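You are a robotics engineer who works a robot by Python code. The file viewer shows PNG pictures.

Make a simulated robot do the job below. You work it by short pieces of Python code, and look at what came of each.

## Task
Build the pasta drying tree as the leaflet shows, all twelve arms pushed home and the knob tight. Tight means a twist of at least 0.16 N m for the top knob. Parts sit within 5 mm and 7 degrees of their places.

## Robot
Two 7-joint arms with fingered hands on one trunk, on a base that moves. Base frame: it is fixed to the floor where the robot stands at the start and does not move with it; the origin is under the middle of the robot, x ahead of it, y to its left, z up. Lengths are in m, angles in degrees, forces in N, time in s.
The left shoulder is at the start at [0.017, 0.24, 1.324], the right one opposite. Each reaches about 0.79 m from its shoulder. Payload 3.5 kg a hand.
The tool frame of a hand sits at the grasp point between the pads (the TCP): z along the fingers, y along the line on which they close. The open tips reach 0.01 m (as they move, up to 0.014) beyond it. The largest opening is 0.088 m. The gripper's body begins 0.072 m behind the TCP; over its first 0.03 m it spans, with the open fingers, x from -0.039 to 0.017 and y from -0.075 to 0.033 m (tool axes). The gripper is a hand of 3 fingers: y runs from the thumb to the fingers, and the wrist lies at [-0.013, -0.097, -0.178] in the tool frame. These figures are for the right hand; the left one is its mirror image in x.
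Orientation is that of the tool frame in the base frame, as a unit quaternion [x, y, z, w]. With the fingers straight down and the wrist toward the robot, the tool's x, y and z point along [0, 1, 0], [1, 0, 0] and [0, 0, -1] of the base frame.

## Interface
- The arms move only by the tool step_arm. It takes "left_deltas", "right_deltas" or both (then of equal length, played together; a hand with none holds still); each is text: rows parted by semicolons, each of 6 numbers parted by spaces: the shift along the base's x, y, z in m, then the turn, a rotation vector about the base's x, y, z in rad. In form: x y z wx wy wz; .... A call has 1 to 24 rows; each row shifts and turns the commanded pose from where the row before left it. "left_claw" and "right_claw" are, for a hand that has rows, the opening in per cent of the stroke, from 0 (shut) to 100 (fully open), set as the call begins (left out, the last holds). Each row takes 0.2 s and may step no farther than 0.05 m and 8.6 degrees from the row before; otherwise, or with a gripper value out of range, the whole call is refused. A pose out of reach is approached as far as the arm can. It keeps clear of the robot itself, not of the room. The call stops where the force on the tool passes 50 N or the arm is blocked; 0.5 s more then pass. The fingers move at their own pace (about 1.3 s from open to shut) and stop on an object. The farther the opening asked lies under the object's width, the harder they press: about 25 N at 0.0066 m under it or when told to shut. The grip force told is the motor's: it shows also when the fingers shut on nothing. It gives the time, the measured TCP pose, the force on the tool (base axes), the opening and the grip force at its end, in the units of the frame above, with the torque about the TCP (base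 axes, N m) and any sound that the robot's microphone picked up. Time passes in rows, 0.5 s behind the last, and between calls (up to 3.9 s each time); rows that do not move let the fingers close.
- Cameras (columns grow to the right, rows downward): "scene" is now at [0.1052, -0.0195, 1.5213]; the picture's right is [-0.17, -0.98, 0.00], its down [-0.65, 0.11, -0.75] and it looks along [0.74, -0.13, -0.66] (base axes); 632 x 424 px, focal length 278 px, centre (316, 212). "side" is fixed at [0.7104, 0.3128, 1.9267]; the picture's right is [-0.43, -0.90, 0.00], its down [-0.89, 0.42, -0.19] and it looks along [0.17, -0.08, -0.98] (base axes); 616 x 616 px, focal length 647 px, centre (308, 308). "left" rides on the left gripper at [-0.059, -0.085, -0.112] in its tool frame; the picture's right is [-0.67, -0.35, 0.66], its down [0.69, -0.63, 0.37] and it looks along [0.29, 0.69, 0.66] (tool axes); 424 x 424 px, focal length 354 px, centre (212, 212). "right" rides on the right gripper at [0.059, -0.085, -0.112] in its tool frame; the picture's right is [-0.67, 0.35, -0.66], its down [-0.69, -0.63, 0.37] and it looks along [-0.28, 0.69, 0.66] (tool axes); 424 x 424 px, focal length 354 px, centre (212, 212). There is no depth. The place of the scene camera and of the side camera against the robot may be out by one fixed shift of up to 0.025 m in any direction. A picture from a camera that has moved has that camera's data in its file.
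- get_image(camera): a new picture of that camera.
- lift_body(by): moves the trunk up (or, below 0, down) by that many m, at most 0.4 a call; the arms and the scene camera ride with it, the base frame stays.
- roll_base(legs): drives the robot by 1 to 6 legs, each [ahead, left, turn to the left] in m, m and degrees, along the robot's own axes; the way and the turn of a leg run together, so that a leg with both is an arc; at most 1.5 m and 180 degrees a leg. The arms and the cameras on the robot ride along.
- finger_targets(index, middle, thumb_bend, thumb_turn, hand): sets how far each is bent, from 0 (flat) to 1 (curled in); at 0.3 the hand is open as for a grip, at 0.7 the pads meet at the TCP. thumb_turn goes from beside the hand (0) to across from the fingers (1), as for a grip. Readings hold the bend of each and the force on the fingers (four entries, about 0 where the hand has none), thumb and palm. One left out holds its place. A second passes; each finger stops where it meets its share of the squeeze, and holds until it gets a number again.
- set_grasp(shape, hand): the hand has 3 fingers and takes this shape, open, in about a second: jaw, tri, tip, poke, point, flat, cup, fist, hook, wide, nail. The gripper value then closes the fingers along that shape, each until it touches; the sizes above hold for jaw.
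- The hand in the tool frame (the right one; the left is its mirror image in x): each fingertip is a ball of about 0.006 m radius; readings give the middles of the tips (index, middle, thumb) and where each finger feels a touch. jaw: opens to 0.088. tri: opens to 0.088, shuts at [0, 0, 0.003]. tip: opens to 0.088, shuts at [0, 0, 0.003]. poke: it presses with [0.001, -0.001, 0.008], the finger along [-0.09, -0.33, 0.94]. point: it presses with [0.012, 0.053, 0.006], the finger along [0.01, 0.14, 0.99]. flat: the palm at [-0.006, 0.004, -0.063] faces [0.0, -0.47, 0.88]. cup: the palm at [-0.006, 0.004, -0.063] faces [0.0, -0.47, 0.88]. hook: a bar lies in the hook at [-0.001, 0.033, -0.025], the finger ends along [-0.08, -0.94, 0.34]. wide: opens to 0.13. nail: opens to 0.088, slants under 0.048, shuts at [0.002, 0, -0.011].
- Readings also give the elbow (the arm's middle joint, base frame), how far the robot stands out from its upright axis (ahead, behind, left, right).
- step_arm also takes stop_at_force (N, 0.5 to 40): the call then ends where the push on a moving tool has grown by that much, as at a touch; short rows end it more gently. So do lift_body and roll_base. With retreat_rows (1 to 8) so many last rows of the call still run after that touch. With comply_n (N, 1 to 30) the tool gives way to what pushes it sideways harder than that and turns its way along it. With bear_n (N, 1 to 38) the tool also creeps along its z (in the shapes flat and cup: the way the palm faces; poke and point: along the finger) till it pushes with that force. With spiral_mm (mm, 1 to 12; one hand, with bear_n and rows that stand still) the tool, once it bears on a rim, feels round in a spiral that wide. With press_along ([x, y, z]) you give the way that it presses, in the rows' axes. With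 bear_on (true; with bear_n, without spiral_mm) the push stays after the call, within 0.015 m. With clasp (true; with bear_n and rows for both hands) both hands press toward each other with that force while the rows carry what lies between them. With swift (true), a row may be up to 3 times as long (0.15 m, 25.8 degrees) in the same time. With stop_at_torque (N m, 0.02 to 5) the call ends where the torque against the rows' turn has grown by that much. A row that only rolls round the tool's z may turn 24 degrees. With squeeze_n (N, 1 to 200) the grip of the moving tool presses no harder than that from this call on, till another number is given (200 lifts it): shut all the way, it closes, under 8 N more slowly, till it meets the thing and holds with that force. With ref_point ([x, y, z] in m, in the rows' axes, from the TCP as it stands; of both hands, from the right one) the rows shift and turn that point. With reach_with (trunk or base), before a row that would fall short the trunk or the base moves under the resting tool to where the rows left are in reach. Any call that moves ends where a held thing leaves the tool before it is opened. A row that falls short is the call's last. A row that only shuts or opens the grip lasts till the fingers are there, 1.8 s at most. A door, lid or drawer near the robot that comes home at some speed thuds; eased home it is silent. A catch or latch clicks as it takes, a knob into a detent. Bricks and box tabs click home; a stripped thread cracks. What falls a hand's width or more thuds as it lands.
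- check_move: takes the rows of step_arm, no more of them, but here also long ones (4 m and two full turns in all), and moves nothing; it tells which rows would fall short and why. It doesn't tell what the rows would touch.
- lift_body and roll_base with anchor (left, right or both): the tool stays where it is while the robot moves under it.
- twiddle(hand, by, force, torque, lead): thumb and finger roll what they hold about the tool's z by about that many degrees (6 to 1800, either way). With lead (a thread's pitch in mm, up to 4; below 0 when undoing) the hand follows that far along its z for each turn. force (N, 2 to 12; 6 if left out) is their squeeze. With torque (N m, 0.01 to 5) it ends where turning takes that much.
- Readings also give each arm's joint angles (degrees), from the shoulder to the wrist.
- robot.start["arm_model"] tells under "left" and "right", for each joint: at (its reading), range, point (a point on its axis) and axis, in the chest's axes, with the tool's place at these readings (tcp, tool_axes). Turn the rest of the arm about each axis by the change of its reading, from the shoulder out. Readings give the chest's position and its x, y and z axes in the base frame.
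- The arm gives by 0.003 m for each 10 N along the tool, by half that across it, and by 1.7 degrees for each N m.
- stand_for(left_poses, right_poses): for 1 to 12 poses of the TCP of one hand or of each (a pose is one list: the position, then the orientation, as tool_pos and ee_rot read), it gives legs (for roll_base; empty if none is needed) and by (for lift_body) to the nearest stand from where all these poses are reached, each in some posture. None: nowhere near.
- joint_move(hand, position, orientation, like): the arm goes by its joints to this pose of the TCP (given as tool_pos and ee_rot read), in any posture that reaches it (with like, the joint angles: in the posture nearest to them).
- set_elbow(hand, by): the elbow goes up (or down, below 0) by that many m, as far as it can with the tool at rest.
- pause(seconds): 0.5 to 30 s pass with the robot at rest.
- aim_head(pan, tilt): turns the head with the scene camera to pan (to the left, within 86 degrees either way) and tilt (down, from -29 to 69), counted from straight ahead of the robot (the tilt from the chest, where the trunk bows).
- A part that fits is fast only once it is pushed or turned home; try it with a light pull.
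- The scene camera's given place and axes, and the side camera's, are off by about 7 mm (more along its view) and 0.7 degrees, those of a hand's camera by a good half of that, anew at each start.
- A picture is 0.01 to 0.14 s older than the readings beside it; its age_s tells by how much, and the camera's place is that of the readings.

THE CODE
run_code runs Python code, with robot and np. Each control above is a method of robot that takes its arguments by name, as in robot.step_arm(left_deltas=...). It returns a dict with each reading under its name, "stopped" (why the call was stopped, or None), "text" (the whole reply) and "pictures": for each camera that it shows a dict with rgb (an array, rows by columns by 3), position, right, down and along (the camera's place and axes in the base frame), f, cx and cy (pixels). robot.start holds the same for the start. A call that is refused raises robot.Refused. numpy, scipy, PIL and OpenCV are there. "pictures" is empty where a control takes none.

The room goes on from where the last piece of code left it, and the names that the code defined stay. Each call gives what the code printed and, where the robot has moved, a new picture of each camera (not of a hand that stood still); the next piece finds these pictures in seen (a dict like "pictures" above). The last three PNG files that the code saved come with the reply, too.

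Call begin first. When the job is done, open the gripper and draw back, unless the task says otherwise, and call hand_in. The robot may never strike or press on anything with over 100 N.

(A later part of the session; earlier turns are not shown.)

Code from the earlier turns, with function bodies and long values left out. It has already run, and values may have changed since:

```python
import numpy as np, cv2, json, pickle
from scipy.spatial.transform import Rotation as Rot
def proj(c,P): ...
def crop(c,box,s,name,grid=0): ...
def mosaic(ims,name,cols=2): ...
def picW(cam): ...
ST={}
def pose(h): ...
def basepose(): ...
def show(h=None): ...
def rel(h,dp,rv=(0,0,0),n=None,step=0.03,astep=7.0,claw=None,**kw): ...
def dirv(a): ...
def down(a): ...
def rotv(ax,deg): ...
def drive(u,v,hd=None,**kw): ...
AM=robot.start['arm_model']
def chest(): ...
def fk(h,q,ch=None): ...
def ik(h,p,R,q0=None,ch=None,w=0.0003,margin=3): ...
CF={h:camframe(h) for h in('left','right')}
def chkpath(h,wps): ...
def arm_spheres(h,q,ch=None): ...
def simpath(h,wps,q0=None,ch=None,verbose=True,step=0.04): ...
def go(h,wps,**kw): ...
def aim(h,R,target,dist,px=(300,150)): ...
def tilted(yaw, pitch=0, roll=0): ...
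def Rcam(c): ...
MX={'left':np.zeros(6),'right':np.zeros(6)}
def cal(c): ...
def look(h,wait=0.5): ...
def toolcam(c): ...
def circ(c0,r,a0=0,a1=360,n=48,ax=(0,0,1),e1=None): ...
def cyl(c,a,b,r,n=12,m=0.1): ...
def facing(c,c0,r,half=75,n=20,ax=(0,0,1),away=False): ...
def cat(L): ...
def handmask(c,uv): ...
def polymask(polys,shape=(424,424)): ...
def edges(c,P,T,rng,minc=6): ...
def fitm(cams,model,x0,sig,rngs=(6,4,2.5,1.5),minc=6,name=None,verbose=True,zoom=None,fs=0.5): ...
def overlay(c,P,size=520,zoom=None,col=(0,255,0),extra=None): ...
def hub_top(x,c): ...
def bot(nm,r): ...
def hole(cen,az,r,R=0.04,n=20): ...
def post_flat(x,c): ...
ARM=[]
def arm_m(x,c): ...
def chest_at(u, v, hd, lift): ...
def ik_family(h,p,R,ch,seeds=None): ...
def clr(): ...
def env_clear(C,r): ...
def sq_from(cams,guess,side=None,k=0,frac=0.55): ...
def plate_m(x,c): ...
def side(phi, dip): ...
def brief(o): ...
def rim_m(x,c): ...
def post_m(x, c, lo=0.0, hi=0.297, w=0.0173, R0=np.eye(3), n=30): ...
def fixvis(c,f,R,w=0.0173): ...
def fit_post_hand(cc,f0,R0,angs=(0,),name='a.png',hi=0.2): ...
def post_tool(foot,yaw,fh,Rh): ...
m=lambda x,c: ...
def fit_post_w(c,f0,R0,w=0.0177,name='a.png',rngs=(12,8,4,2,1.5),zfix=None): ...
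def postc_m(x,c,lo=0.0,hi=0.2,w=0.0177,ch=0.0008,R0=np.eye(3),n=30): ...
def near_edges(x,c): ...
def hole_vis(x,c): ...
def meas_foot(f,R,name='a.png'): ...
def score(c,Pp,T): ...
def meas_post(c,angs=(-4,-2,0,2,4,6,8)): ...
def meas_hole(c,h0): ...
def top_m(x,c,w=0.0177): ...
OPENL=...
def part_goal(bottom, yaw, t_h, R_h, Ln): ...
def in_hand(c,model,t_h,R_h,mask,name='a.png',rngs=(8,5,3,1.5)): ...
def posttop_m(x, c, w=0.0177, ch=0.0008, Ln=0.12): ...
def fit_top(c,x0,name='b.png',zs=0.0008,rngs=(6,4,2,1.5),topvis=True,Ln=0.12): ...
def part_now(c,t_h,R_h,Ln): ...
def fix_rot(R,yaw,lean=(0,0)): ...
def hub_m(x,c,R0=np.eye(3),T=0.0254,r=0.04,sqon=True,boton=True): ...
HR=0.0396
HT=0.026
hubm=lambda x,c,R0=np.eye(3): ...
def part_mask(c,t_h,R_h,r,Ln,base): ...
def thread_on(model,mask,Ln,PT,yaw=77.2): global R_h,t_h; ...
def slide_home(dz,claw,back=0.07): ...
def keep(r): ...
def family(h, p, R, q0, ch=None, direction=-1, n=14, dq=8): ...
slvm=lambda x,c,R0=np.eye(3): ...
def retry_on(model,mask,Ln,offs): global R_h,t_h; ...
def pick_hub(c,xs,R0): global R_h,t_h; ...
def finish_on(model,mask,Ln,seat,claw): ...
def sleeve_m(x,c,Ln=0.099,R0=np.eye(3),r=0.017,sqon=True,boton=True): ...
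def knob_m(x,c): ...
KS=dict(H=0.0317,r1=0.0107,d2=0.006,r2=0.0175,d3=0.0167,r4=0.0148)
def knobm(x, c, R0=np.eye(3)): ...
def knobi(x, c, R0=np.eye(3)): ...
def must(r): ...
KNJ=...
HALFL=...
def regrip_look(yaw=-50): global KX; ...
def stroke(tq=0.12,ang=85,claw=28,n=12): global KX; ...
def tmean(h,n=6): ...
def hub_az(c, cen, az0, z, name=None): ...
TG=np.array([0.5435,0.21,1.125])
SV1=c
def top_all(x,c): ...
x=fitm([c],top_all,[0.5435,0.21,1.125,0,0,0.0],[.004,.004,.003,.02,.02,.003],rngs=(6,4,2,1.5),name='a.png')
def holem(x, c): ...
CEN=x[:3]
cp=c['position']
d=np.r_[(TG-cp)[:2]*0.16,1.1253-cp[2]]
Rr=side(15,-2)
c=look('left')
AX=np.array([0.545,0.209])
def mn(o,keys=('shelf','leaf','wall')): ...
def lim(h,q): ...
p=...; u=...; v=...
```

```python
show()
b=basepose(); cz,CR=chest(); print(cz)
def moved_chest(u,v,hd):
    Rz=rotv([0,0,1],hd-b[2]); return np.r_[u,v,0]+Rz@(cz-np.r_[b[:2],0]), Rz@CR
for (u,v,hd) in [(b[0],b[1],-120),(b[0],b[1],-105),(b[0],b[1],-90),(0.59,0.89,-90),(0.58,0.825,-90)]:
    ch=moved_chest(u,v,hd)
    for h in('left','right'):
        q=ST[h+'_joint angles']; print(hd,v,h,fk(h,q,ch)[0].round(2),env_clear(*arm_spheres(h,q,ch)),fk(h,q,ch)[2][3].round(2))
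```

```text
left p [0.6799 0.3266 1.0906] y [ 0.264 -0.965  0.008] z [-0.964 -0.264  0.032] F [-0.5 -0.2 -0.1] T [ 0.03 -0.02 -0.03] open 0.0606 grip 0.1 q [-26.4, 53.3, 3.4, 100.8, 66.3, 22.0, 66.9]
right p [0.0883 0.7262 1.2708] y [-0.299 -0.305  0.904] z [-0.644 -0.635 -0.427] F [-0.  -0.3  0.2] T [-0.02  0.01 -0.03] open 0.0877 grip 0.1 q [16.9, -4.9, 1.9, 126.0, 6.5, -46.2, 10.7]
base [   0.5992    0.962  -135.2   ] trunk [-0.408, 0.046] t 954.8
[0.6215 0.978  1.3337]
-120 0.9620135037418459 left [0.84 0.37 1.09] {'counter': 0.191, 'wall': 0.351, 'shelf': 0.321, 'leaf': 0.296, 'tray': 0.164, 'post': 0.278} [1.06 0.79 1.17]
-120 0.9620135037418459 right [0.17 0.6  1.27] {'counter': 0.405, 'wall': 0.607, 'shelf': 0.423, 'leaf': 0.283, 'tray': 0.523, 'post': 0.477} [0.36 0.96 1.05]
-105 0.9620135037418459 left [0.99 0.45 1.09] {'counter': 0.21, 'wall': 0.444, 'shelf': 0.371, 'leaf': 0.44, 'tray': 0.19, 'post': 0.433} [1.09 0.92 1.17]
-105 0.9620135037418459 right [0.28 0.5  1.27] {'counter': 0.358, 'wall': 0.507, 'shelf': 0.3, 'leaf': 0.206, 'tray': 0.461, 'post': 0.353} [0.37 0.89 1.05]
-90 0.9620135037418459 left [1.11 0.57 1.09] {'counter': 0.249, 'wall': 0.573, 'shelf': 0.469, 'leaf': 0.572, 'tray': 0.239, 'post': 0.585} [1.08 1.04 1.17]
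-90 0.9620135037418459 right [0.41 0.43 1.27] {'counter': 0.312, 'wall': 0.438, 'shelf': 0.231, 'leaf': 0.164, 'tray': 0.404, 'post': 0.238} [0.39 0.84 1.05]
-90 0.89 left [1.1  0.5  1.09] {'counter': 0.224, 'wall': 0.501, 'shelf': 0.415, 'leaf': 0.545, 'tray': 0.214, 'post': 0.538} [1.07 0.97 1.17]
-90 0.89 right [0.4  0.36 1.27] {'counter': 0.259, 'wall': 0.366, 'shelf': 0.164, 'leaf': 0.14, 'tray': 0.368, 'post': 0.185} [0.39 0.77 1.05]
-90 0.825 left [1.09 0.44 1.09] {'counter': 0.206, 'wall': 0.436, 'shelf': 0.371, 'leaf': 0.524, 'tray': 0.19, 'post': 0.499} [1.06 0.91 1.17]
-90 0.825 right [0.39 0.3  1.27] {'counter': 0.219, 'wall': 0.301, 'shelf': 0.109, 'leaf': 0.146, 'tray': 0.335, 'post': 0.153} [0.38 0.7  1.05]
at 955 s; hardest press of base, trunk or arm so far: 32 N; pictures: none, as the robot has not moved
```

```python
must(keep(robot.roll_base(legs=[[0,0,45.2]]))); print(basepose())
must(drive(0.58,0.83,-90)); show()
RL=side(0,55)
wps=[(np.array([0.95,0.38,1.08]),side(20,35)),(np.array([0.80,0.36,1.03]),RL)]
simpath('left',wps)
must(go('left',wps)); show('left'); clr()
```

```text
[  0.6012   0.9603 -90.1   ]
left p [1.0853 0.4375 1.0914] y [ 0.869 -0.495  0.008] z [-0.495 -0.868  0.03 ] F [-0.3 -0.1 -0.2] T [-0.01  0.01  0.01] open 0.0606 grip 0.1 q [-26.4, 53.4, 3.4, 100.9, 66.3, 22.2, 67.0]
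right p [0.3861 0.2972 1.2687] y [ 0.006 -0.43   0.903] z [-0.001 -0.903 -0.43 ] F [ 0.   0.  -0.2] T [-0.    0.02  0.  ] open 0.0877 grip 0.0 q [16.9, -4.9, 1.9, 126.0, 6.5, -46.2, 10.7]
base [  0.5784   0.8268 -89.5   ] trunk [-0.408, 0.047] t 959.3
   [0.95 0.38 1.08] [ 23.  92. -56. 104.  42.  10. 101.] err 0.000 0.1 {'counter': 0.223, 'wall': 0.355, 'shelf': 0.309, 'leaf': 0.408, 'tray': 0.197, 'post': 0.377} elbow [1.12 0.75 1.33]
   [0.8  0.36 1.03] [ 56.  74. -83. 107.  47. -17.  93.] err 0.000 0.0 {'counter': 0.196, 'wall': 0.328, 'shelf': 0.295, 'leaf': 0.269, 'tray': 0.162, 'post': 0.209} elbow [1.08 0.64 1.31]
left p [0.7997 0.3593 1.0308] y [ 0.002 -1.    -0.006] z [-0.575  0.004 -0.818] F [0.3 0.1 0.1] T [-0.03  0.02 -0.02] open 0.0606 grip 0.0 q [58.5, 74.4, -86.9, 107.2, 44.2, -15.7, 97.5]
left {'counter': 0.198, 'wall': 0.33, 'shelf': 0.295, 'leaf': 0.268, 'tray': 0.164, 'post': 0.208} elbow [1.07 0.64 1.32]
right {'counter': 0.221, 'wall': 0.305, 'shelf': 0.112, 'leaf': 0.145, 'tray': 0.339, 'post': 0.157} elbow [0.37 0.7  1.06]
at 963 s; hardest press of base, trunk or arm so far: 32 N; pictures: scene, right, left, side
```

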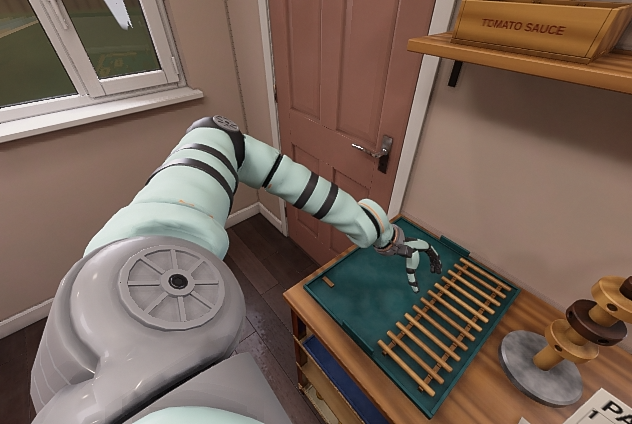

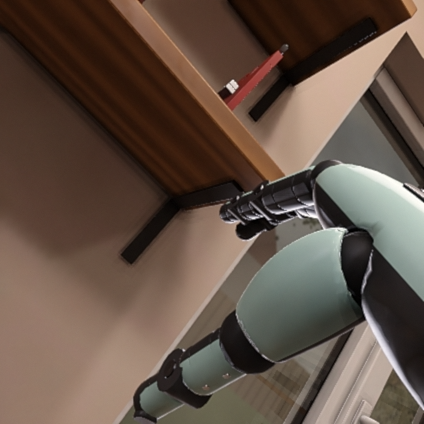

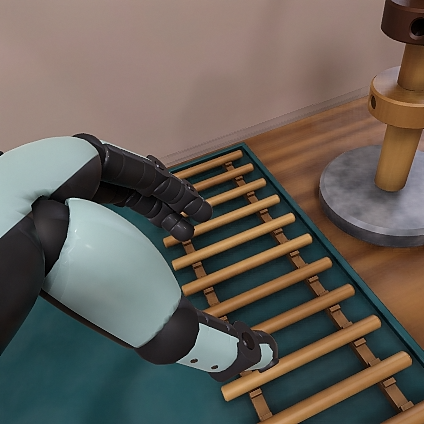

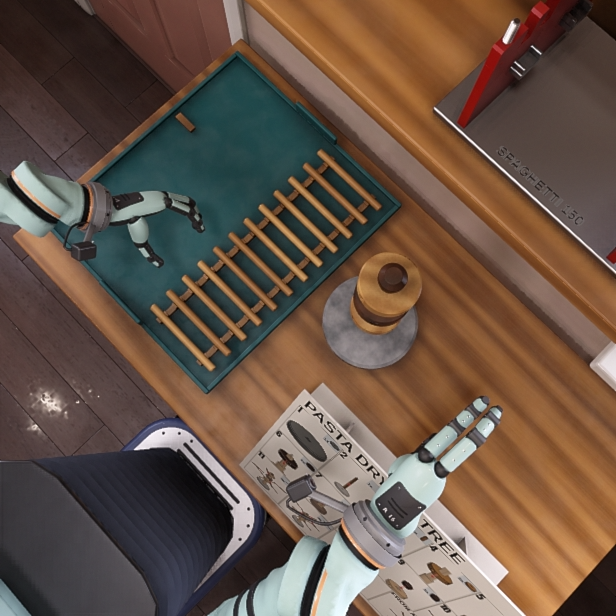

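```python
must(keep(robot.aim_head(pan=10,tilt=42)))
must(keep(robot.set_elbow(hand='left',by=-0.2))); show('left'); clr()
RR=down(-60)
wps=[(np.array([0.40,0.31,1.23]),tilted(-85,30)),(np.array([0.46,0.27,1.20]),RR)]
simpath('right',wps); print(chkpath('right',wps))
```

```text
left p [0.7993 0.3598 1.029 ] y [-0.001 -1.    -0.003] z [-0.575  0.003 -0.818] F [-1.   0.4 -0.4] T [0.01 0.04 0.02] open 0.0606 grip 0.0 q [13.9, 43.1, -15.0, 105.4, 74.6, -64.3, 53.2]
left {'counter': 0.197, 'wall': 0.331, 'shelf': 0.297, 'leaf': 0.269, 'tray': 0.163, 'post': 0.21} elbow [1.01 0.72 1.12]
right {'counter': 0.221, 'wall': 0.306, 'shelf': 0.113, 'leaf': 0.144, 'tray': 0.339, 'post': 0.156} elbow [0.37 0.71 1.06]
   [0.4  0.31 1.23] [  34.  -13.   13.  124.   27. -104.   19.] err 0.000 0.0 {'counter': 0.218, 'wall': 0.29, 'shelf': 0.119, 'leaf': 0.121, 'tray': 0.301, 'post': 0.141} elbow [0.42 0.64 1.1 ]
   [0.46 0.27 1.2 ] [  59.  -13.   27.   90.   45. -135.   20.] err 0.000 0.0 {'counter': 0.251, 'wall': 0.243, 'shelf': 0.097, 'leaf': 0.121, 'tray': 0.303, 'post': 0.056} elbow [0.44 0.56 1.19]
every row is in reach
right fingertips at the last pose, as now bent (base frame): [[0.782, 0.15, 1.198], [0.774, 0.139, 1.197], [0.705, 0.212, 1.198]]
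at 966 s; hardest press of base, trunk or arm so far: 32 N; pictures: scene, side
```

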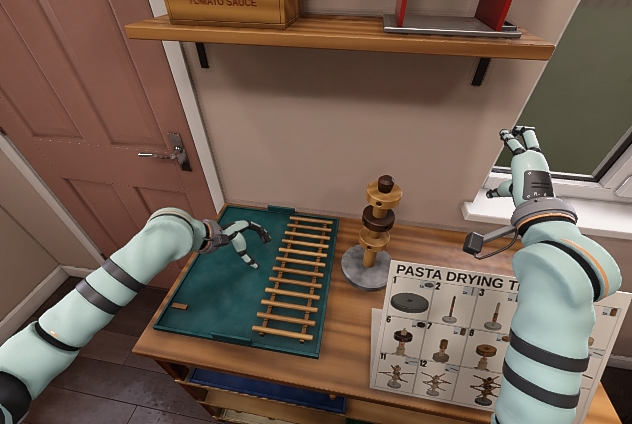

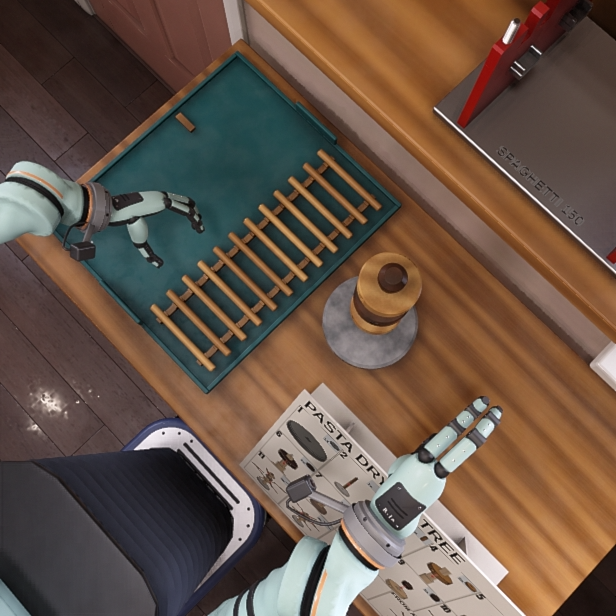

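```python
must(go('right',wps)); show('right'); clr()
ch=chest_at(0.578,0.827,-89.5,-0.11)
for h in('left','right'):
    q,e,ea=ik(h,*pose(h),None,ch); print(h,q.round(0),e,env_clear(*arm_spheres(h,q,ch)),fk(h,q,ch)[2][3].round(2))
must(keep(robot.lift_body(by=-0.07,anchor='both'))); show(); clr(); print(chest()[0])
```

```text
right p [0.4603 0.2695 1.1991] y [ 0.493 -0.87  -0.001] z [-0.002 -0.    -1.   ] F [-0.5  0.4 -0.1] T [0.03 0.02 0.02] open 0.0877 grip 0.1 q [52.9, 13.3, -3.6, 90.5, 73.1, -126.1, 42.3]
left {'counter': 0.198, 'wall': 0.329, 'shelf': 0.296, 'leaf': 0.27, 'tray': 0.164, 'post': 0.21} elbow [1.01 0.72 1.12]
right {'counter': 0.302, 'wall': 0.245, 'shelf': 0.097, 'leaf': 0.128, 'tray': 0.368, 'post': 0.057} elbow [0.32 0.54 1.18]
left [ 26.  61.  -9. 121.  90. -76.  75.] 9.64947784899682e-06 {'counter': 0.195, 'wall': 0.328, 'shelf': 0.295, 'leaf': 0.27, 'tray': 0.161, 'post': 0.21} [1.07 0.67 1.06]
right [  76.   30.  -12.   90.  104. -139.   68.] 1.9070043075298457e-05 {'counter': 0.272, 'wall': 0.243, 'shelf': 0.097, 'leaf': 0.069, 'tray': 0.367, 'post': 0.055} [0.27 0.48 1.15]
left p [0.8009 0.3597 1.0296] y [-0.002 -1.     0.001] z [-0.576  0.    -0.818] F [-0.2 -0.3 -1.2] T [ 0.01  0.02 -0.02] open 0.0606 grip 0.0 q [18.6, 50.0, -12.0, 114.2, 80.3, -72.1, 65.0]
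right p [0.4589 0.2706 1.2014] y [ 0.493 -0.87   0.002] z [-0.004 -0.004 -1.   ] F [-0.3  0.1 -0.1] T [0.   0.03 0.02] open 0.0877 grip 0.1 q [62.9, 16.2, -2.1, 90.8, 86.1, -139.6, 55.1]
base [  0.5785   0.8271 -89.5   ] trunk [-0.338, 0.117] t 971.3
left {'counter': 0.197, 'wall': 0.33, 'shelf': 0.297, 'leaf': 0.269, 'tray': 0.163, 'post': 0.209} elbow [1.04 0.7  1.08]
right {'counter': 0.275, 'wall': 0.247, 'shelf': 0.097, 'leaf': 0.102, 'tray': 0.37, 'post': 0.058} elbow [0.32 0.51 1.16]
[0.5812 0.8467 1.2647]
at 971 s; hardest press of base, trunk or arm so far: 32 N; pictures: scene, right, side
```

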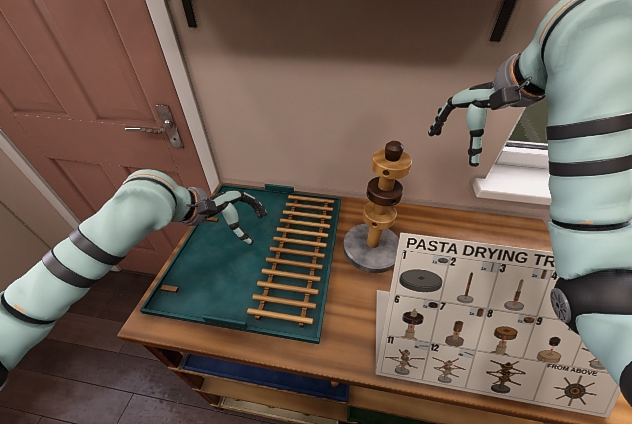

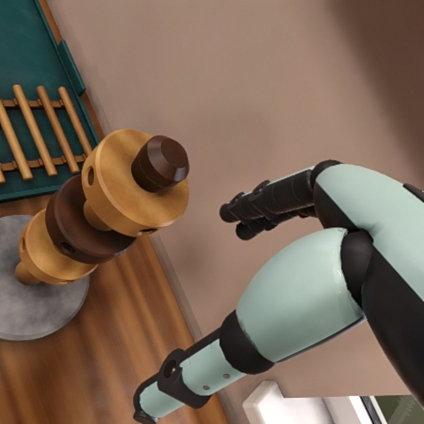

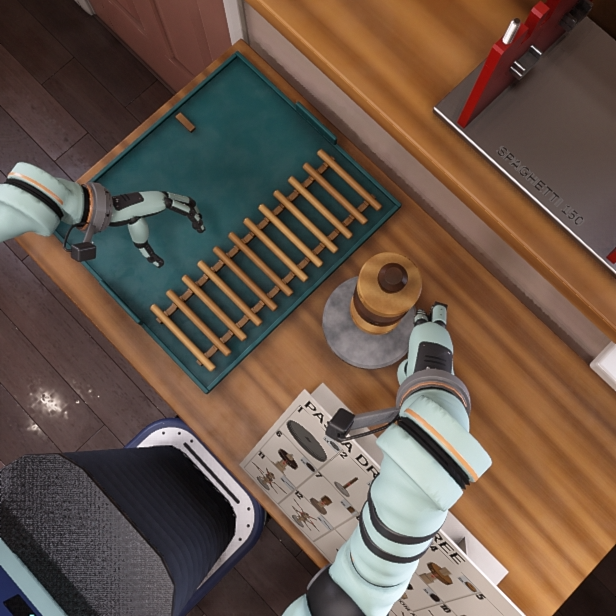

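```python
Rr=side(5,28); p=aim('left',Rr,np.r_[AX,1.0],0.30,px=(335,170)); print(p)
simpath('left',[(p,Rr)]); must(go('left',[(p,Rr)],claw=30)); show('left')
T1=look('left'); TR1=look('right',0)
crop(T1,(212,0,424,330),3,'a.png',grid=20)
```

```text
[0.6805 0.3169 1.0005]
   [0.681 0.317 1.001] [ 19.  26. -16. 100.  71. -51.  58.] err 0.000 0.0 {'counter': 0.162, 'wall': 0.287, 'shelf': 0.309, 'leaf': 0.156, 'tray': 0.129, 'post': 0.089} elbow [0.94 0.69 1.01]
left p [0.6796 0.3174 1.0019] y [ 0.089 -0.996 -0.004] z [-0.879 -0.076 -0.47 ] F [-0.2 -0.3  0.3] T [0.   0.   0.04] open 0.0255 grip 0.1 q [19.0, 26.6, -15.8, 101.9, 70.0, -51.9, 60.7]
at 973 s; hardest press of base, trunk or arm so far: 32 N; pictures: scene, left, side, a.png
```

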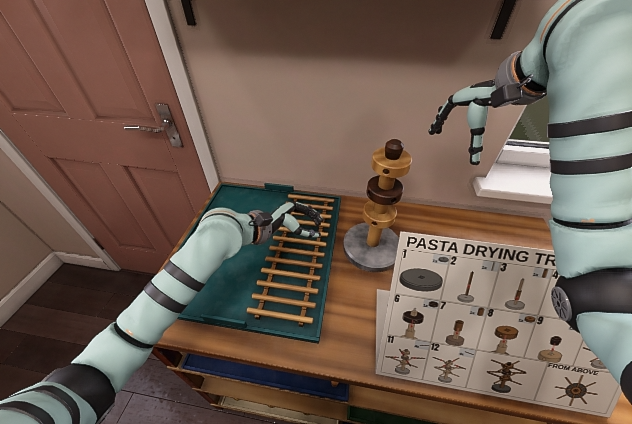

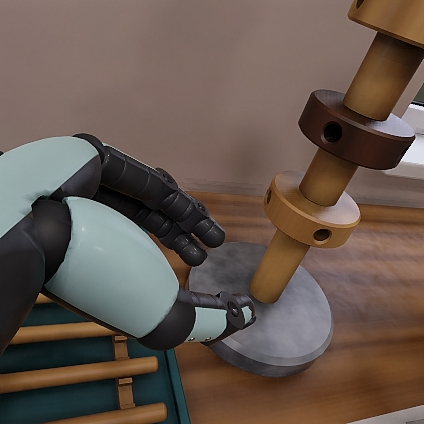

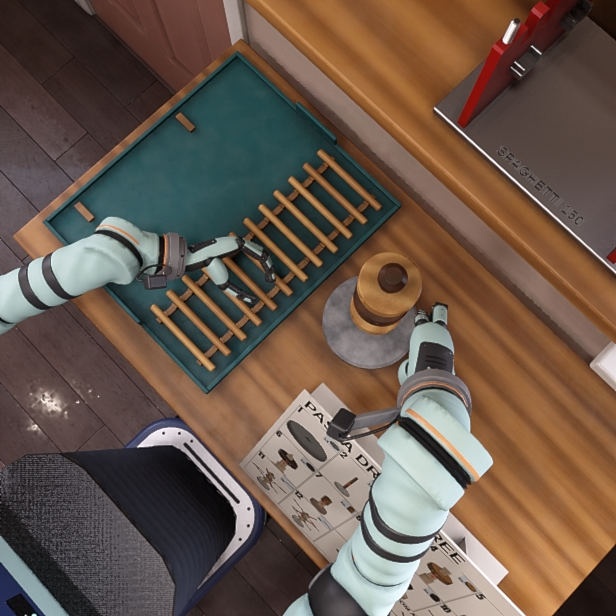

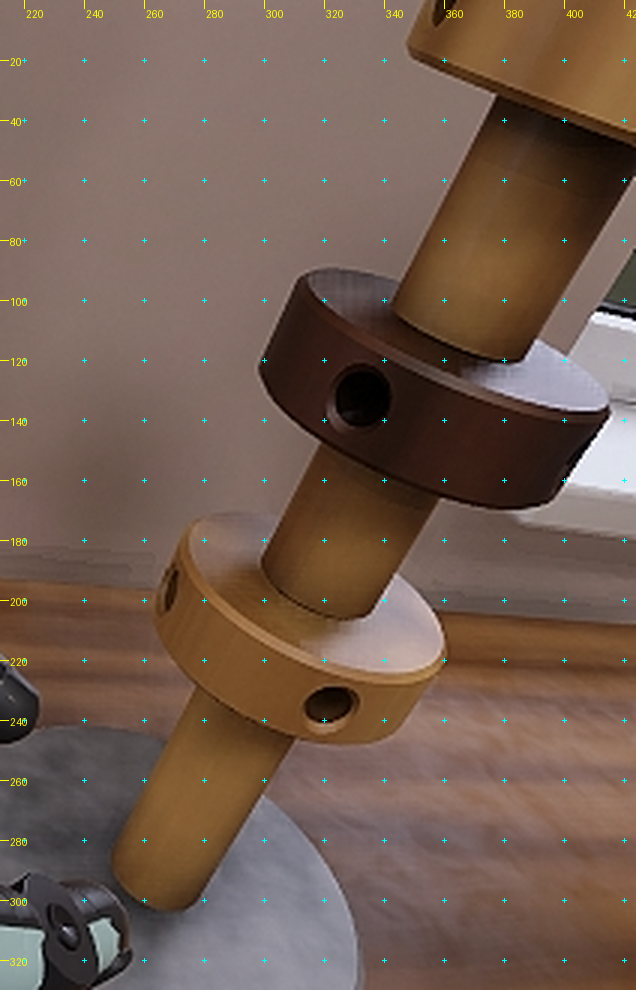

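```python
HZ=np.array([0.961,1.0365,1.112]); RS=0.017
def occluded(c,P,bodies,eps=0.0007):
    # bodies: list of (a,b,r) solid cylinders
    C=c['position']; occ=np.zeros(len(P),bool); D=C-P; L=np.linalg.norm(D,axis=1); D=D/L[:,None]
    ts=np.r_[np.arange(0.002,0.03,0.002),np.arange(0.03,0.2,0.004)]
    Q=P[:,None,:]+D[:,None,:]*ts[None,:,None]
    for a,b,r in bodies:
        ax=b-a; l=np.linalg.norm(ax); ax=ax/l; w=Q-a; s=w@ax; rr=np.linalg.norm(w-s[...,None]*ax,axis=2)
        occ|=((s>eps)&(s<l-eps)&(rr<r-eps)&(ts[None,:]<L[:,None])).any(1)
    return occ
def tree_frame(x):
    # x: u,v at z=1.036, dz, lean_u, lean_v, yaw of light holes
    R=Rot.from_rotvec([-x[4],x[3],0]).as_matrix(); o=np.array([x[0],x[1],HZ[1]+x[2]])
    return o,R
def hubc(x,k):
    o,R=tree_frame(x); return o+R[:,2]*(HZ[k]-HZ[1])
def hole_dir(x,k,j):
    o,R=tree_frame(x); return R@dirv(x[5]+(-45 if k==1 else 0)+90*j)
def tree_bodies(x):
    o,R=tree_frame(x); z=R[:,2]
    return [(hubc(x,k)-z*HT/2,hubc(x,k)+z*HT/2,HR) for k in range(3)]+[(hubc(x,0)-z*0.111,hubc(x,2),RS),(hubc(x,2)+z*0.013,hubc(x,2)+z*0.04,0.0175)]
def tree_raw(x,c,x0):
    o,R=tree_frame(x); z=R[:,2]; L=[]
    for k in range(3):
        h=hubc(x,k); above=c['position'][2]>HZ[k]
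        s=1 if above else -1
        el=abs(np.arctan2(c['position'][2]-HZ[k],np.linalg.norm(c['position'][:2]-x0[:2])))
        L.append(facing(c,h-z*s*(HT/2-0.0016),HR,70,20,z))
        if el>0.25: L.append(facing(c,h+z*s*(HT/2-0.0008),HR-0.0008,80,22,z,away=True))
        L.append(cyl(c,h-z*0.0105,h+z*0.0105,HR,5))
        lo=h-z*(0.111 if k==0 else 0.0625)
        L.append(cyl(c,lo,h-z*0.013,RS,12 if k==0 else 8,0.05))
        for j in range(4):
            d0=hole_dir(x0,k,j); w=c['position']-(hubc(x0,k)+d0*HR); w/=np.linalg.norm(w)
            if w@d0>0.35:
                P,T=hole(np.zeros(3),x[5]+(-45 if k==1 else 0)+90*j,0.0061,R=HR-0.0015,n=16); L.append((P@R.T+h,T@R.T))
    return cat(L)
def fit_tree(cams,x0,sig=(.005,.005,.002,.02,.02,4),rngs=(8,5,3,1.5),name=None,extra=(),verbose=True):
    x=np.array(x0,float)
    for stage in (rngs[:2],rngs[2:]):
        xr=x.copy()
        for c in cams:
            P,T=tree_raw(xr,c,xr); c['vis']=~occluded(c,P,tree_bodies(xr)+list(extra))
        def mod(y,c):
            P,T=tree_raw(y,c,xr); return P[c['vis']],T[c['vis']]
        x=fitm(cams,mod,x,sig,rngs=stage,name=name if stage==rngs[2:] else None,verbose=verbose and stage==rngs[2:])
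    return x
JAW30=polymask([[(0,145),(85,128),(175,172),(228,225),(222,250),(200,270),(182,265),(188,288),(245,290),(260,298),(260,328),(215,352),(150,356),(45,300),(0,365)]])
T1['mask']=JAW30
XT=fit_tree([T1],[0.545,0.209,0,0,0,74],name='a.png')
OPENR=np.ascontiguousarray(OPENL[:,::-1]); TR1['mask']=OPENR
XTR=fit_tree([TR1],XT,name='b.png',sig=(.005,.005,.004,.02,.02,4))
```

```text
fit [ 0.5442  0.2073 -0.0026  0.0024 -0.0005 73.8316] sd [0.0003 0.0003 0.0002 0.0021 0.0022 0.2291] n 157 med|r| 0.24 inl 0.89
fit [ 0.5382  0.2033 -0.0015  0.0028  0.0489 59.7399] sd [0.0002 0.0004 0.0009 0.0021 0.0032 0.5321] n 104 med|r| 0.89 inl 0.48
at 973 s; hardest press of base, trunk or arm so far: 32 N; pictures: a.png, b.png
```

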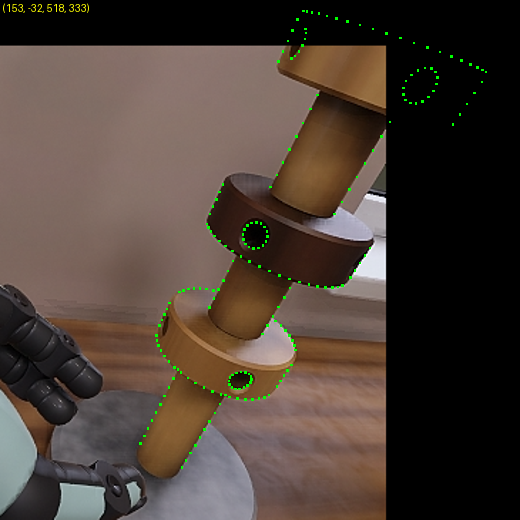

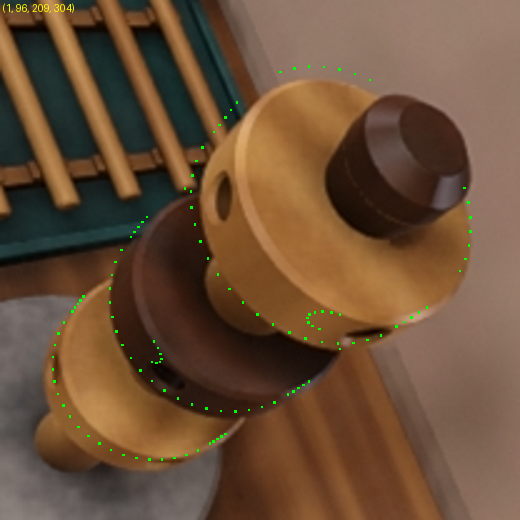

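```python
RV=[TR1]
for p,Rr in [([0.50,0.24,1.19],down(-60)),([0.50,0.25,1.19],tilted(-90,15)),([0.544,0.207,1.20],down(-45))]:
    must(go('right',[(np.array(p),Rr)])); cc=look('right'); cc['mask']=OPENR; RV.append(cc)
clr(); show('right')
def knob_top(x): return hubc(x,2)+tree_frame(x)[1][:,2]*(0.0135+KS['H'])
def tk_model(x,c):
    P,T=tree_raw(x,c,x); v=~occluded(c,P,tree_bodies(x)); P2,T2=knobm(np.r_[knob_top(x),-x[4],x[3],0],c)
    return np.vstack([P[v],P2]),np.vstack([T[v],T2])
mosaic([overlay(cc,tk_model(XT,cc)[0],zoom=230) for cc in RV],'a.png',2)
```

```text
left {'counter': 0.163, 'wall': 0.289, 'shelf': 0.336, 'leaf': 0.153, 'tray': 0.132, 'post': 0.088} elbow [0.94 0.69 1.01]
right {'counter': 0.345, 'wall': 0.189, 'shelf': 0.025, 'leaf': 0.128, 'tray': 0.342, 'post': 0.056} elbow [0.36 0.49 1.22]
right p [0.5437 0.2064 1.1988] y [ 0.707 -0.707  0.002] z [-0.001 -0.004 -1.   ] F [ 0.2 -0.5  0.1] T [-0.01 -0.03 -0.01] open 0.0877 grip 0.0 q [78.1, 12.8, -9.3, 58.5, 77.8, -111.2, 23.2]
at 979 s; hardest press of base, trunk or arm so far: 32 N; pictures: scene, right, side, a.png
```

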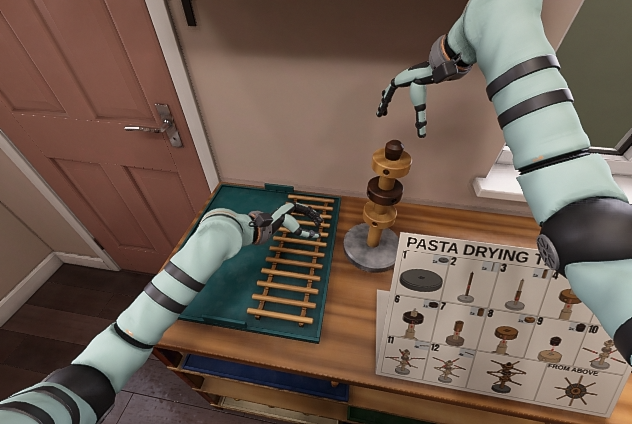

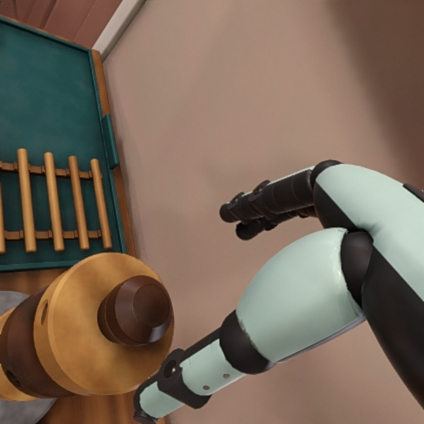

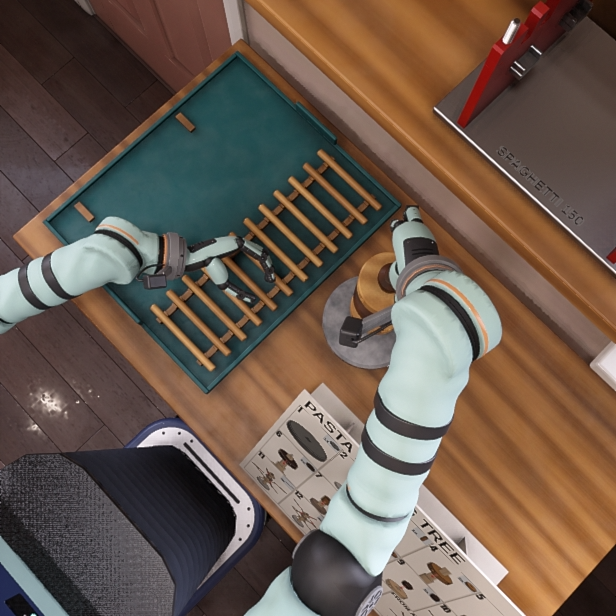

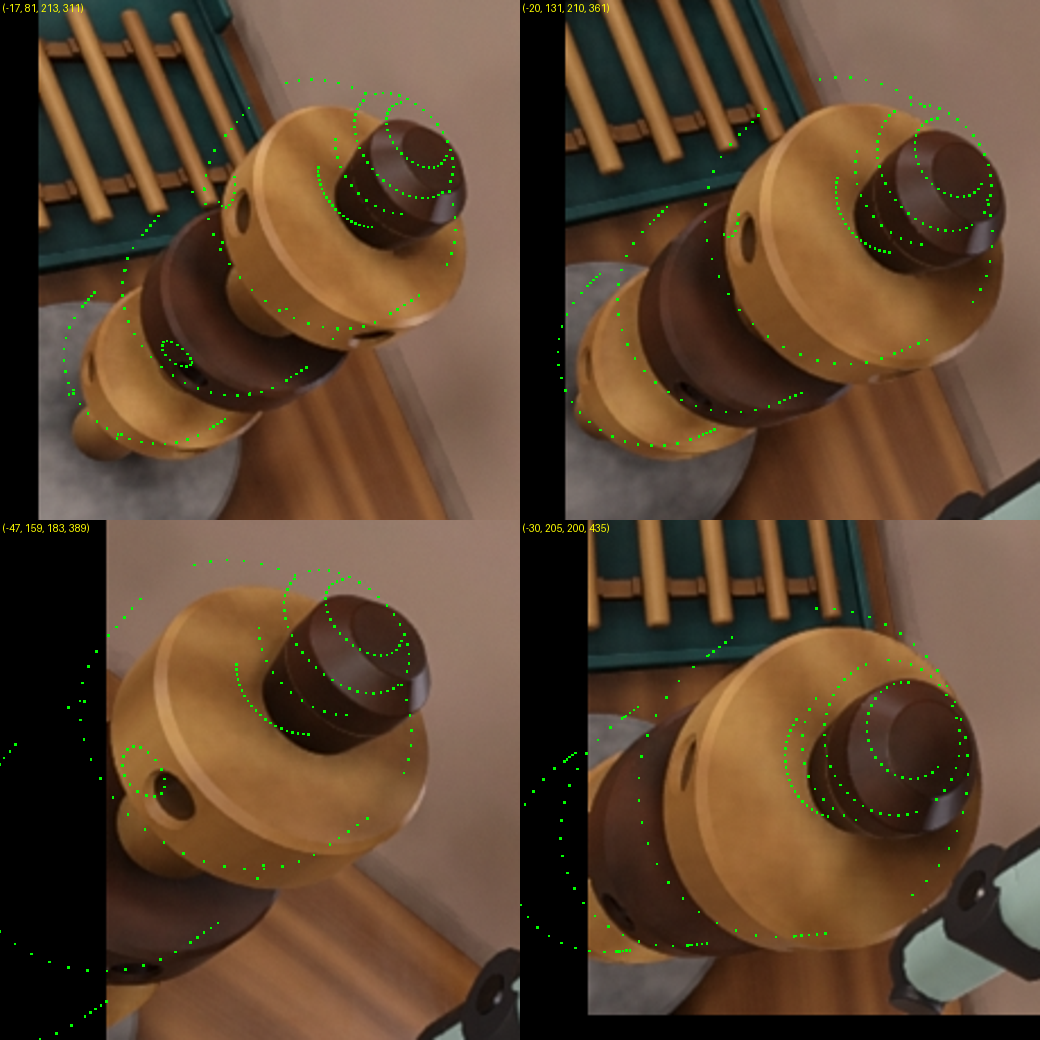

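```python
for cc in RV: cc['PT']=tk_model(XT,cc)
def calm(x,c):
    P,T=c['PT']; P=P+x[6:9]; Rc=Rcam(c); Rn=Rc@Rot.from_rotvec(x[3:6]).as_matrix(); M=Rc@Rn.T
    return c['position']+(P-c['position']-Rc@x[:3])@M.T, T@M.T
best=None
for x0 in ([-0.002,-0.0025,0,0.012,-0.012,0,0,0,0],[-0.003,-0.004,-0.003,0.005,-0.005,0,0,0,0]):
    x=fitm(RV,calm,x0,[.004,.004,.005,.012,.012,.012,.001,.001,.001],rngs=(8,6,4,2.5,1.5),minc=5,name='a.png')
XC=x
```

```text
fit [ 0.0011 -0.0096 -0.0117  0.0096 -0.0059  0.0004  0.0027  0.0022  0.0089] sd [0.0005 0.0007 0.0006 0.0008 0.0007 0.0007 0.0004 0.0002 0.001 ] n 758 med|r| 0.35 inl 0.80
fit [ 0.0011 -0.0095 -0.0117  0.0096 -0.0059  0.0004  0.0027  0.0022  0.0088] sd [0.0005 0.0007 0.0006 0.0008 0.0007 0.0007 0.0004 0.0002 0.001 ] n 758 med|r| 0.35 inl 0.80
at 979 s; hardest press of base, trunk or arm so far: 32 N; pictures: a.png
```

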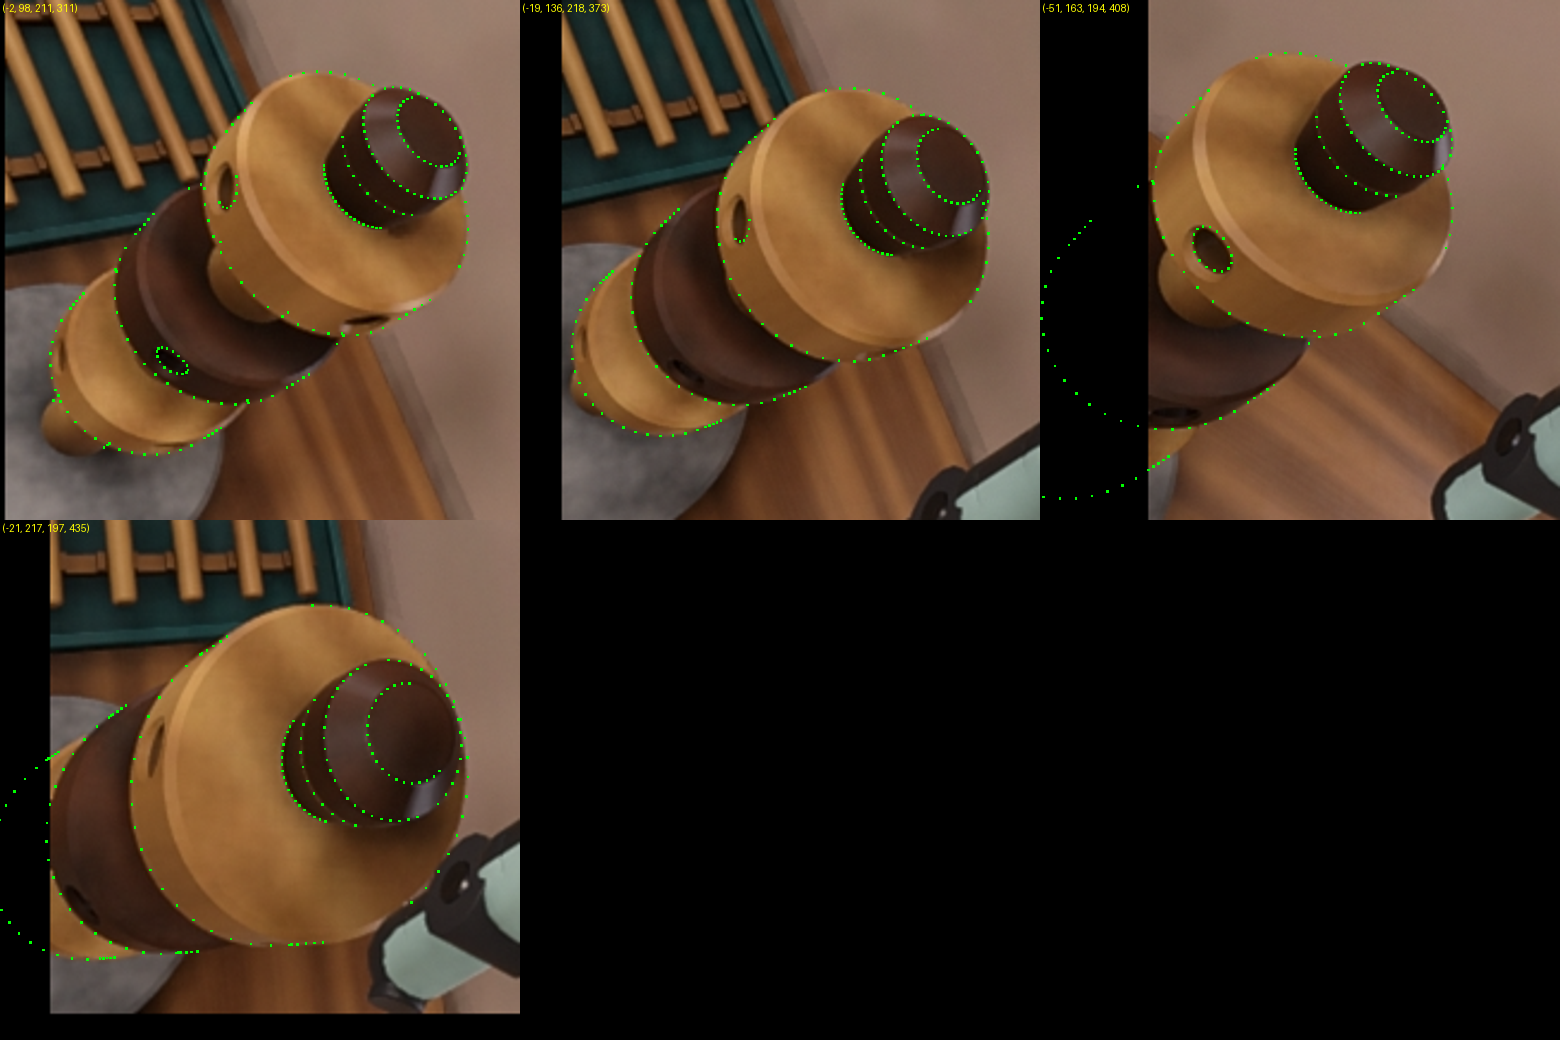

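```python
x=fitm(RV,calm,[-0.002,-0.0025,0,0.012,-0.012,0,0,0,0],[.004,.004,.005,.012,.012,.012,.00003,.00003,.00003],rngs=(8,6,4,2.5,1.5),minc=5,name=None)
XC=x; MX['right']=XC[:6].copy(); print(MX)
cr=look('right',0); cl=look('left',0)
def tipcirc(h,c):
    tc=toolcam(c); L=[]
    for t in ST[h+'_fingertips']:
        t=np.array(t); L.append(circ(t,0.006,n=20,ax=t-tc['position'])[0])
    return overlay(tc,np.vstack(L),zoom=300)
mosaic([tipcirc('right',cr),tipcirc('left',cl)],'a.png',2)
```

```text
fit [-0.0037 -0.0036 -0.0069  0.0109 -0.0017  0.0017 -0.      0.001   0.    ] sd [0.0001 0.0002 0.0002 0.0007 0.0005 0.0007 0.     0.0001 0.    ] n 760 med|r| 0.42 inl 0.77
{'left': array([ 0.0021,  0.0021, -0.0006, -0.0027,  0.0006,  0.0059]), 'right': array([-0.0037, -0.0036, -0.0069,  0.0109, -0.0017,  0.0017])}
at 979 s; hardest press of base, trunk or arm so far: 32 N; pictures: a.png
```

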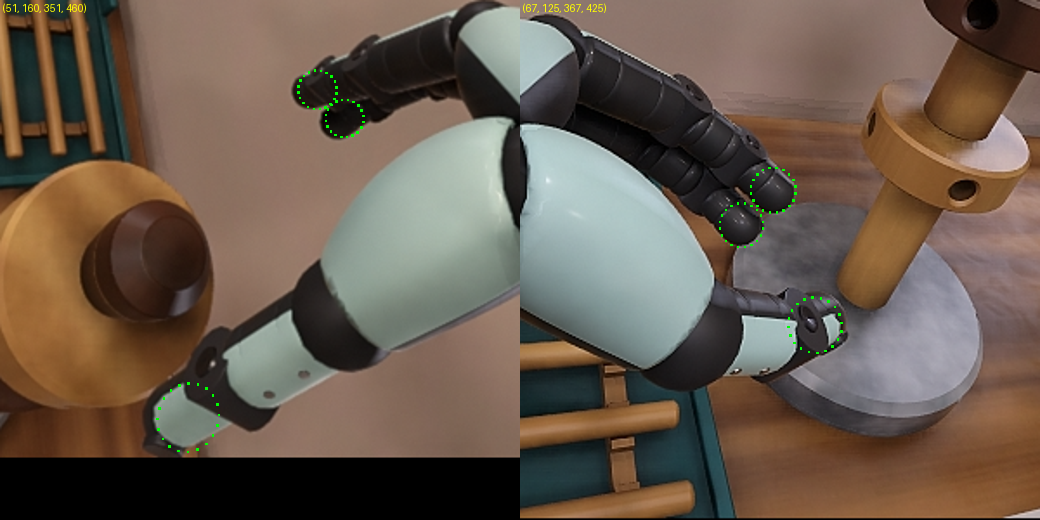

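```python
KAR=np.array([-0.002,0.0,0.0035])
HALFR=np.ascontiguousarray(HALFL[:,::-1]); KNJR=np.ascontiguousarray(KNJ[:,::-1])
KT=knob_top(XT); print(KT)
def right_to_knob(yaw,claw=56):
    global KT
    Rr=down(yaw)
    must(go('right',[(KT-[0,0,0.0115]-Rr@KAR+[0,0,0.022],Rr)],claw=claw+10))
    c=look('right'); c['mask']=HALFR
    x=fitm([c],knobm,np.r_[KT,0,0,0],[.004,.004,.002,.003,.003,.001],rngs=(10,6,3,1.5),minc=4,name='b.png')
    KT=x[:3]; d=KT-[0,0,0.0115]-(c['tp']+c['tR']@KAR)
    must(rel('right',d,n=8,stop_at_force=2.5,claw=claw))
right_to_knob(-40); show('right'); clr()
must(rel('right',[0,0,0],n=4,claw=36)); print(ST['right_opening'],ST['right_finger forces'])
must(rel('right',[0,0,0],n=4,claw=23)); print(ST['right_opening'],ST['right_finger forces'],ST.get('right_touch')); show('right')
A0=look('left'); A0['mask']=JAW30; X0=fit_tree([A0],XT); S0=picW('side')
```

```text
[0.5445 0.2072 1.1546]
fit [ 0.5446  0.2104  1.156   0.005   0.018  -0.    ] sd [0.0002 0.0003 0.0004 0.0041 0.0072 0.001 ] n 63 med|r| 0.13 inl 0.94
right p [0.545  0.2094 1.1452] y [ 0.765 -0.644 -0.006] z [-0.004  0.005 -1.   ] F [ 0.2 -0.1 -1.3] T [ 0.02 -0.02 -0.01] open 0.0492 grip 0.0 q [72.1, 11.7, -10.2, 59.8, 77.0, -107.1, 15.5]
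left {'counter': 0.163, 'wall': 0.289, 'shelf': 0.336, 'leaf': 0.153, 'tray': 0.132, 'post': 0.088} elbow [0.94 0.69 1.01]
right {'counter': 0.312, 'wall': 0.194, 'shelf': 0.046, 'leaf': 0.106, 'tray': 0.288, 'post': 0.002} elbow [0.36 0.5  1.19]
0.03 [0.8, 0.7, 0.0, 0.0, 1.4, 0.0]
0.0247 [12.7, 7.5, 0.0, 0.0, 19.8, 0.0] [[0.0037, 0.0168, 0.0033], [-0.0082, 0.0165, 0.0024], [0.0005, -0.0173, 0.0021]]
right p [0.545  0.2094 1.1453] y [ 0.765 -0.644 -0.006] z [-0.004  0.005 -1.   ] F [ 0.4  0.5 -0.2] T [-0.02 -0.02 -0.04] open 0.0247 grip 18.4 q [72.1, 11.7, -10.2, 59.8, 77.0, -107.1, 15.5]
fit [ 0.5425  0.2078 -0.0025 -0.0002 -0.0036 73.9883] sd [0.0003 0.0003 0.0002 0.0022 0.0025 0.2458] n 154 med|r| 0.25 inl 0.89
at 986 s; hardest press of base, trunk or arm so far: 32 N; pictures: scene, right, side, b.png
```

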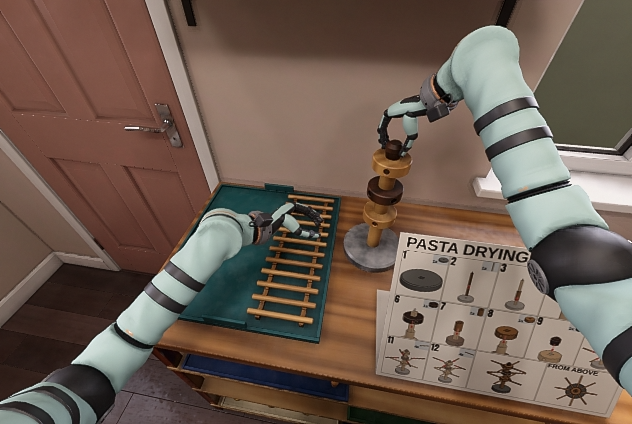

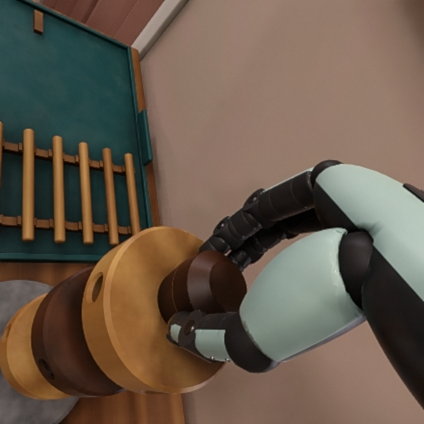

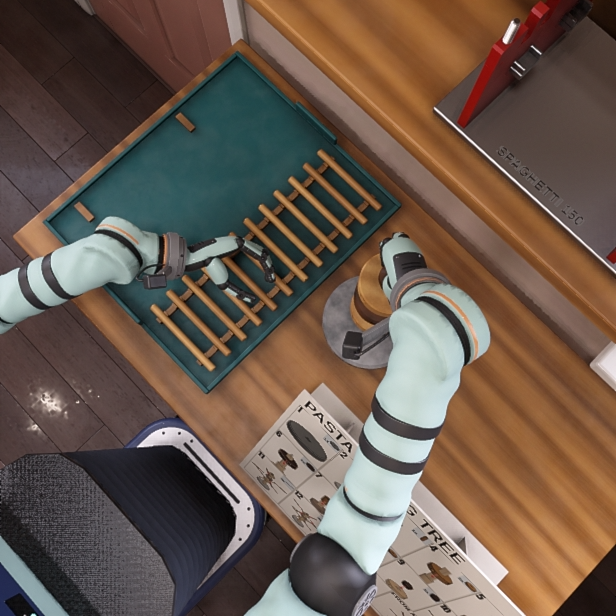

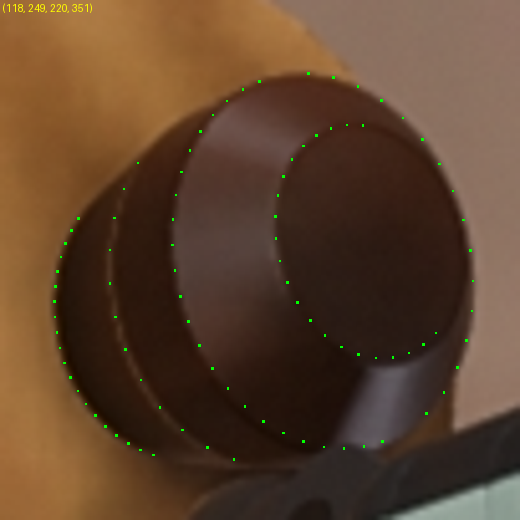

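```python
def ryaw():
    y=pose('right')[1][:,1]; return np.degrees(np.arctan2(y[1],y[0]))
X1=X0.copy()
for i in range(6):
    r=rel('right',[0,0,0],np.radians([0,0,-4]),n=3,ref_point=pose('right')[1]@KAR,stop_at_torque=0.3)
    T,F=tmean('right',3); A1=look('left',0); A1['mask']=JAW30; X1=fit_tree([A1],X1,verbose=False)
    print('yaw %.1f'%ryaw(),'T',T.round(3),'F',F.round(1),ST['right_finger forces'][4],'tree',X1)
    if T[2]>0.33 or r['stopped']: break
mosaic([crop(A0,(180,160,380,390),3,None),crop(A1,(180,160,380,390),3,None)],'a.png',2)
```

```text
yaw -44.0 T [-0.015 -0.013  0.077] F [-0.1 -0.3  0.1] 19.4 tree [ 0.5424  0.2083 -0.0025 -0.0004 -0.0005 73.9768]
yaw -47.5 T [0.013 0.027 0.177] F [ 0.2 -0.3  1. ] 18.5 tree [ 0.5424  0.2083 -0.0026 -0.0009 -0.0005 73.859 ]
yaw -51.4 T [0.027 0.008 0.237] F [-0.2  0.5 -0. ] 17.2 tree [ 0.5428  0.2084 -0.0023 -0.0001 -0.0001 73.8229]
yaw -55.5 T [-0.    0.    0.28] F [-0.2 -0.3 -0.3] 17.8 tree [ 0.5428  0.2085 -0.0023  0.0003  0.0004 73.7367]
STOPPED: stopped in row 3 (right hand): the held thing left the tool; the commanded pose is now the measured one
yaw -59.7 T [-0.03  -0.025  0.   ] F [-0.1  0.1 -0.1] 0.2 tree [ 0.533   0.2061 -0.0015 -0.0509 -0.0144 76.3466]
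at 1000 s; hardest press of base, trunk or arm so far: 32 N; pictures: scene, right, side, a.png
```

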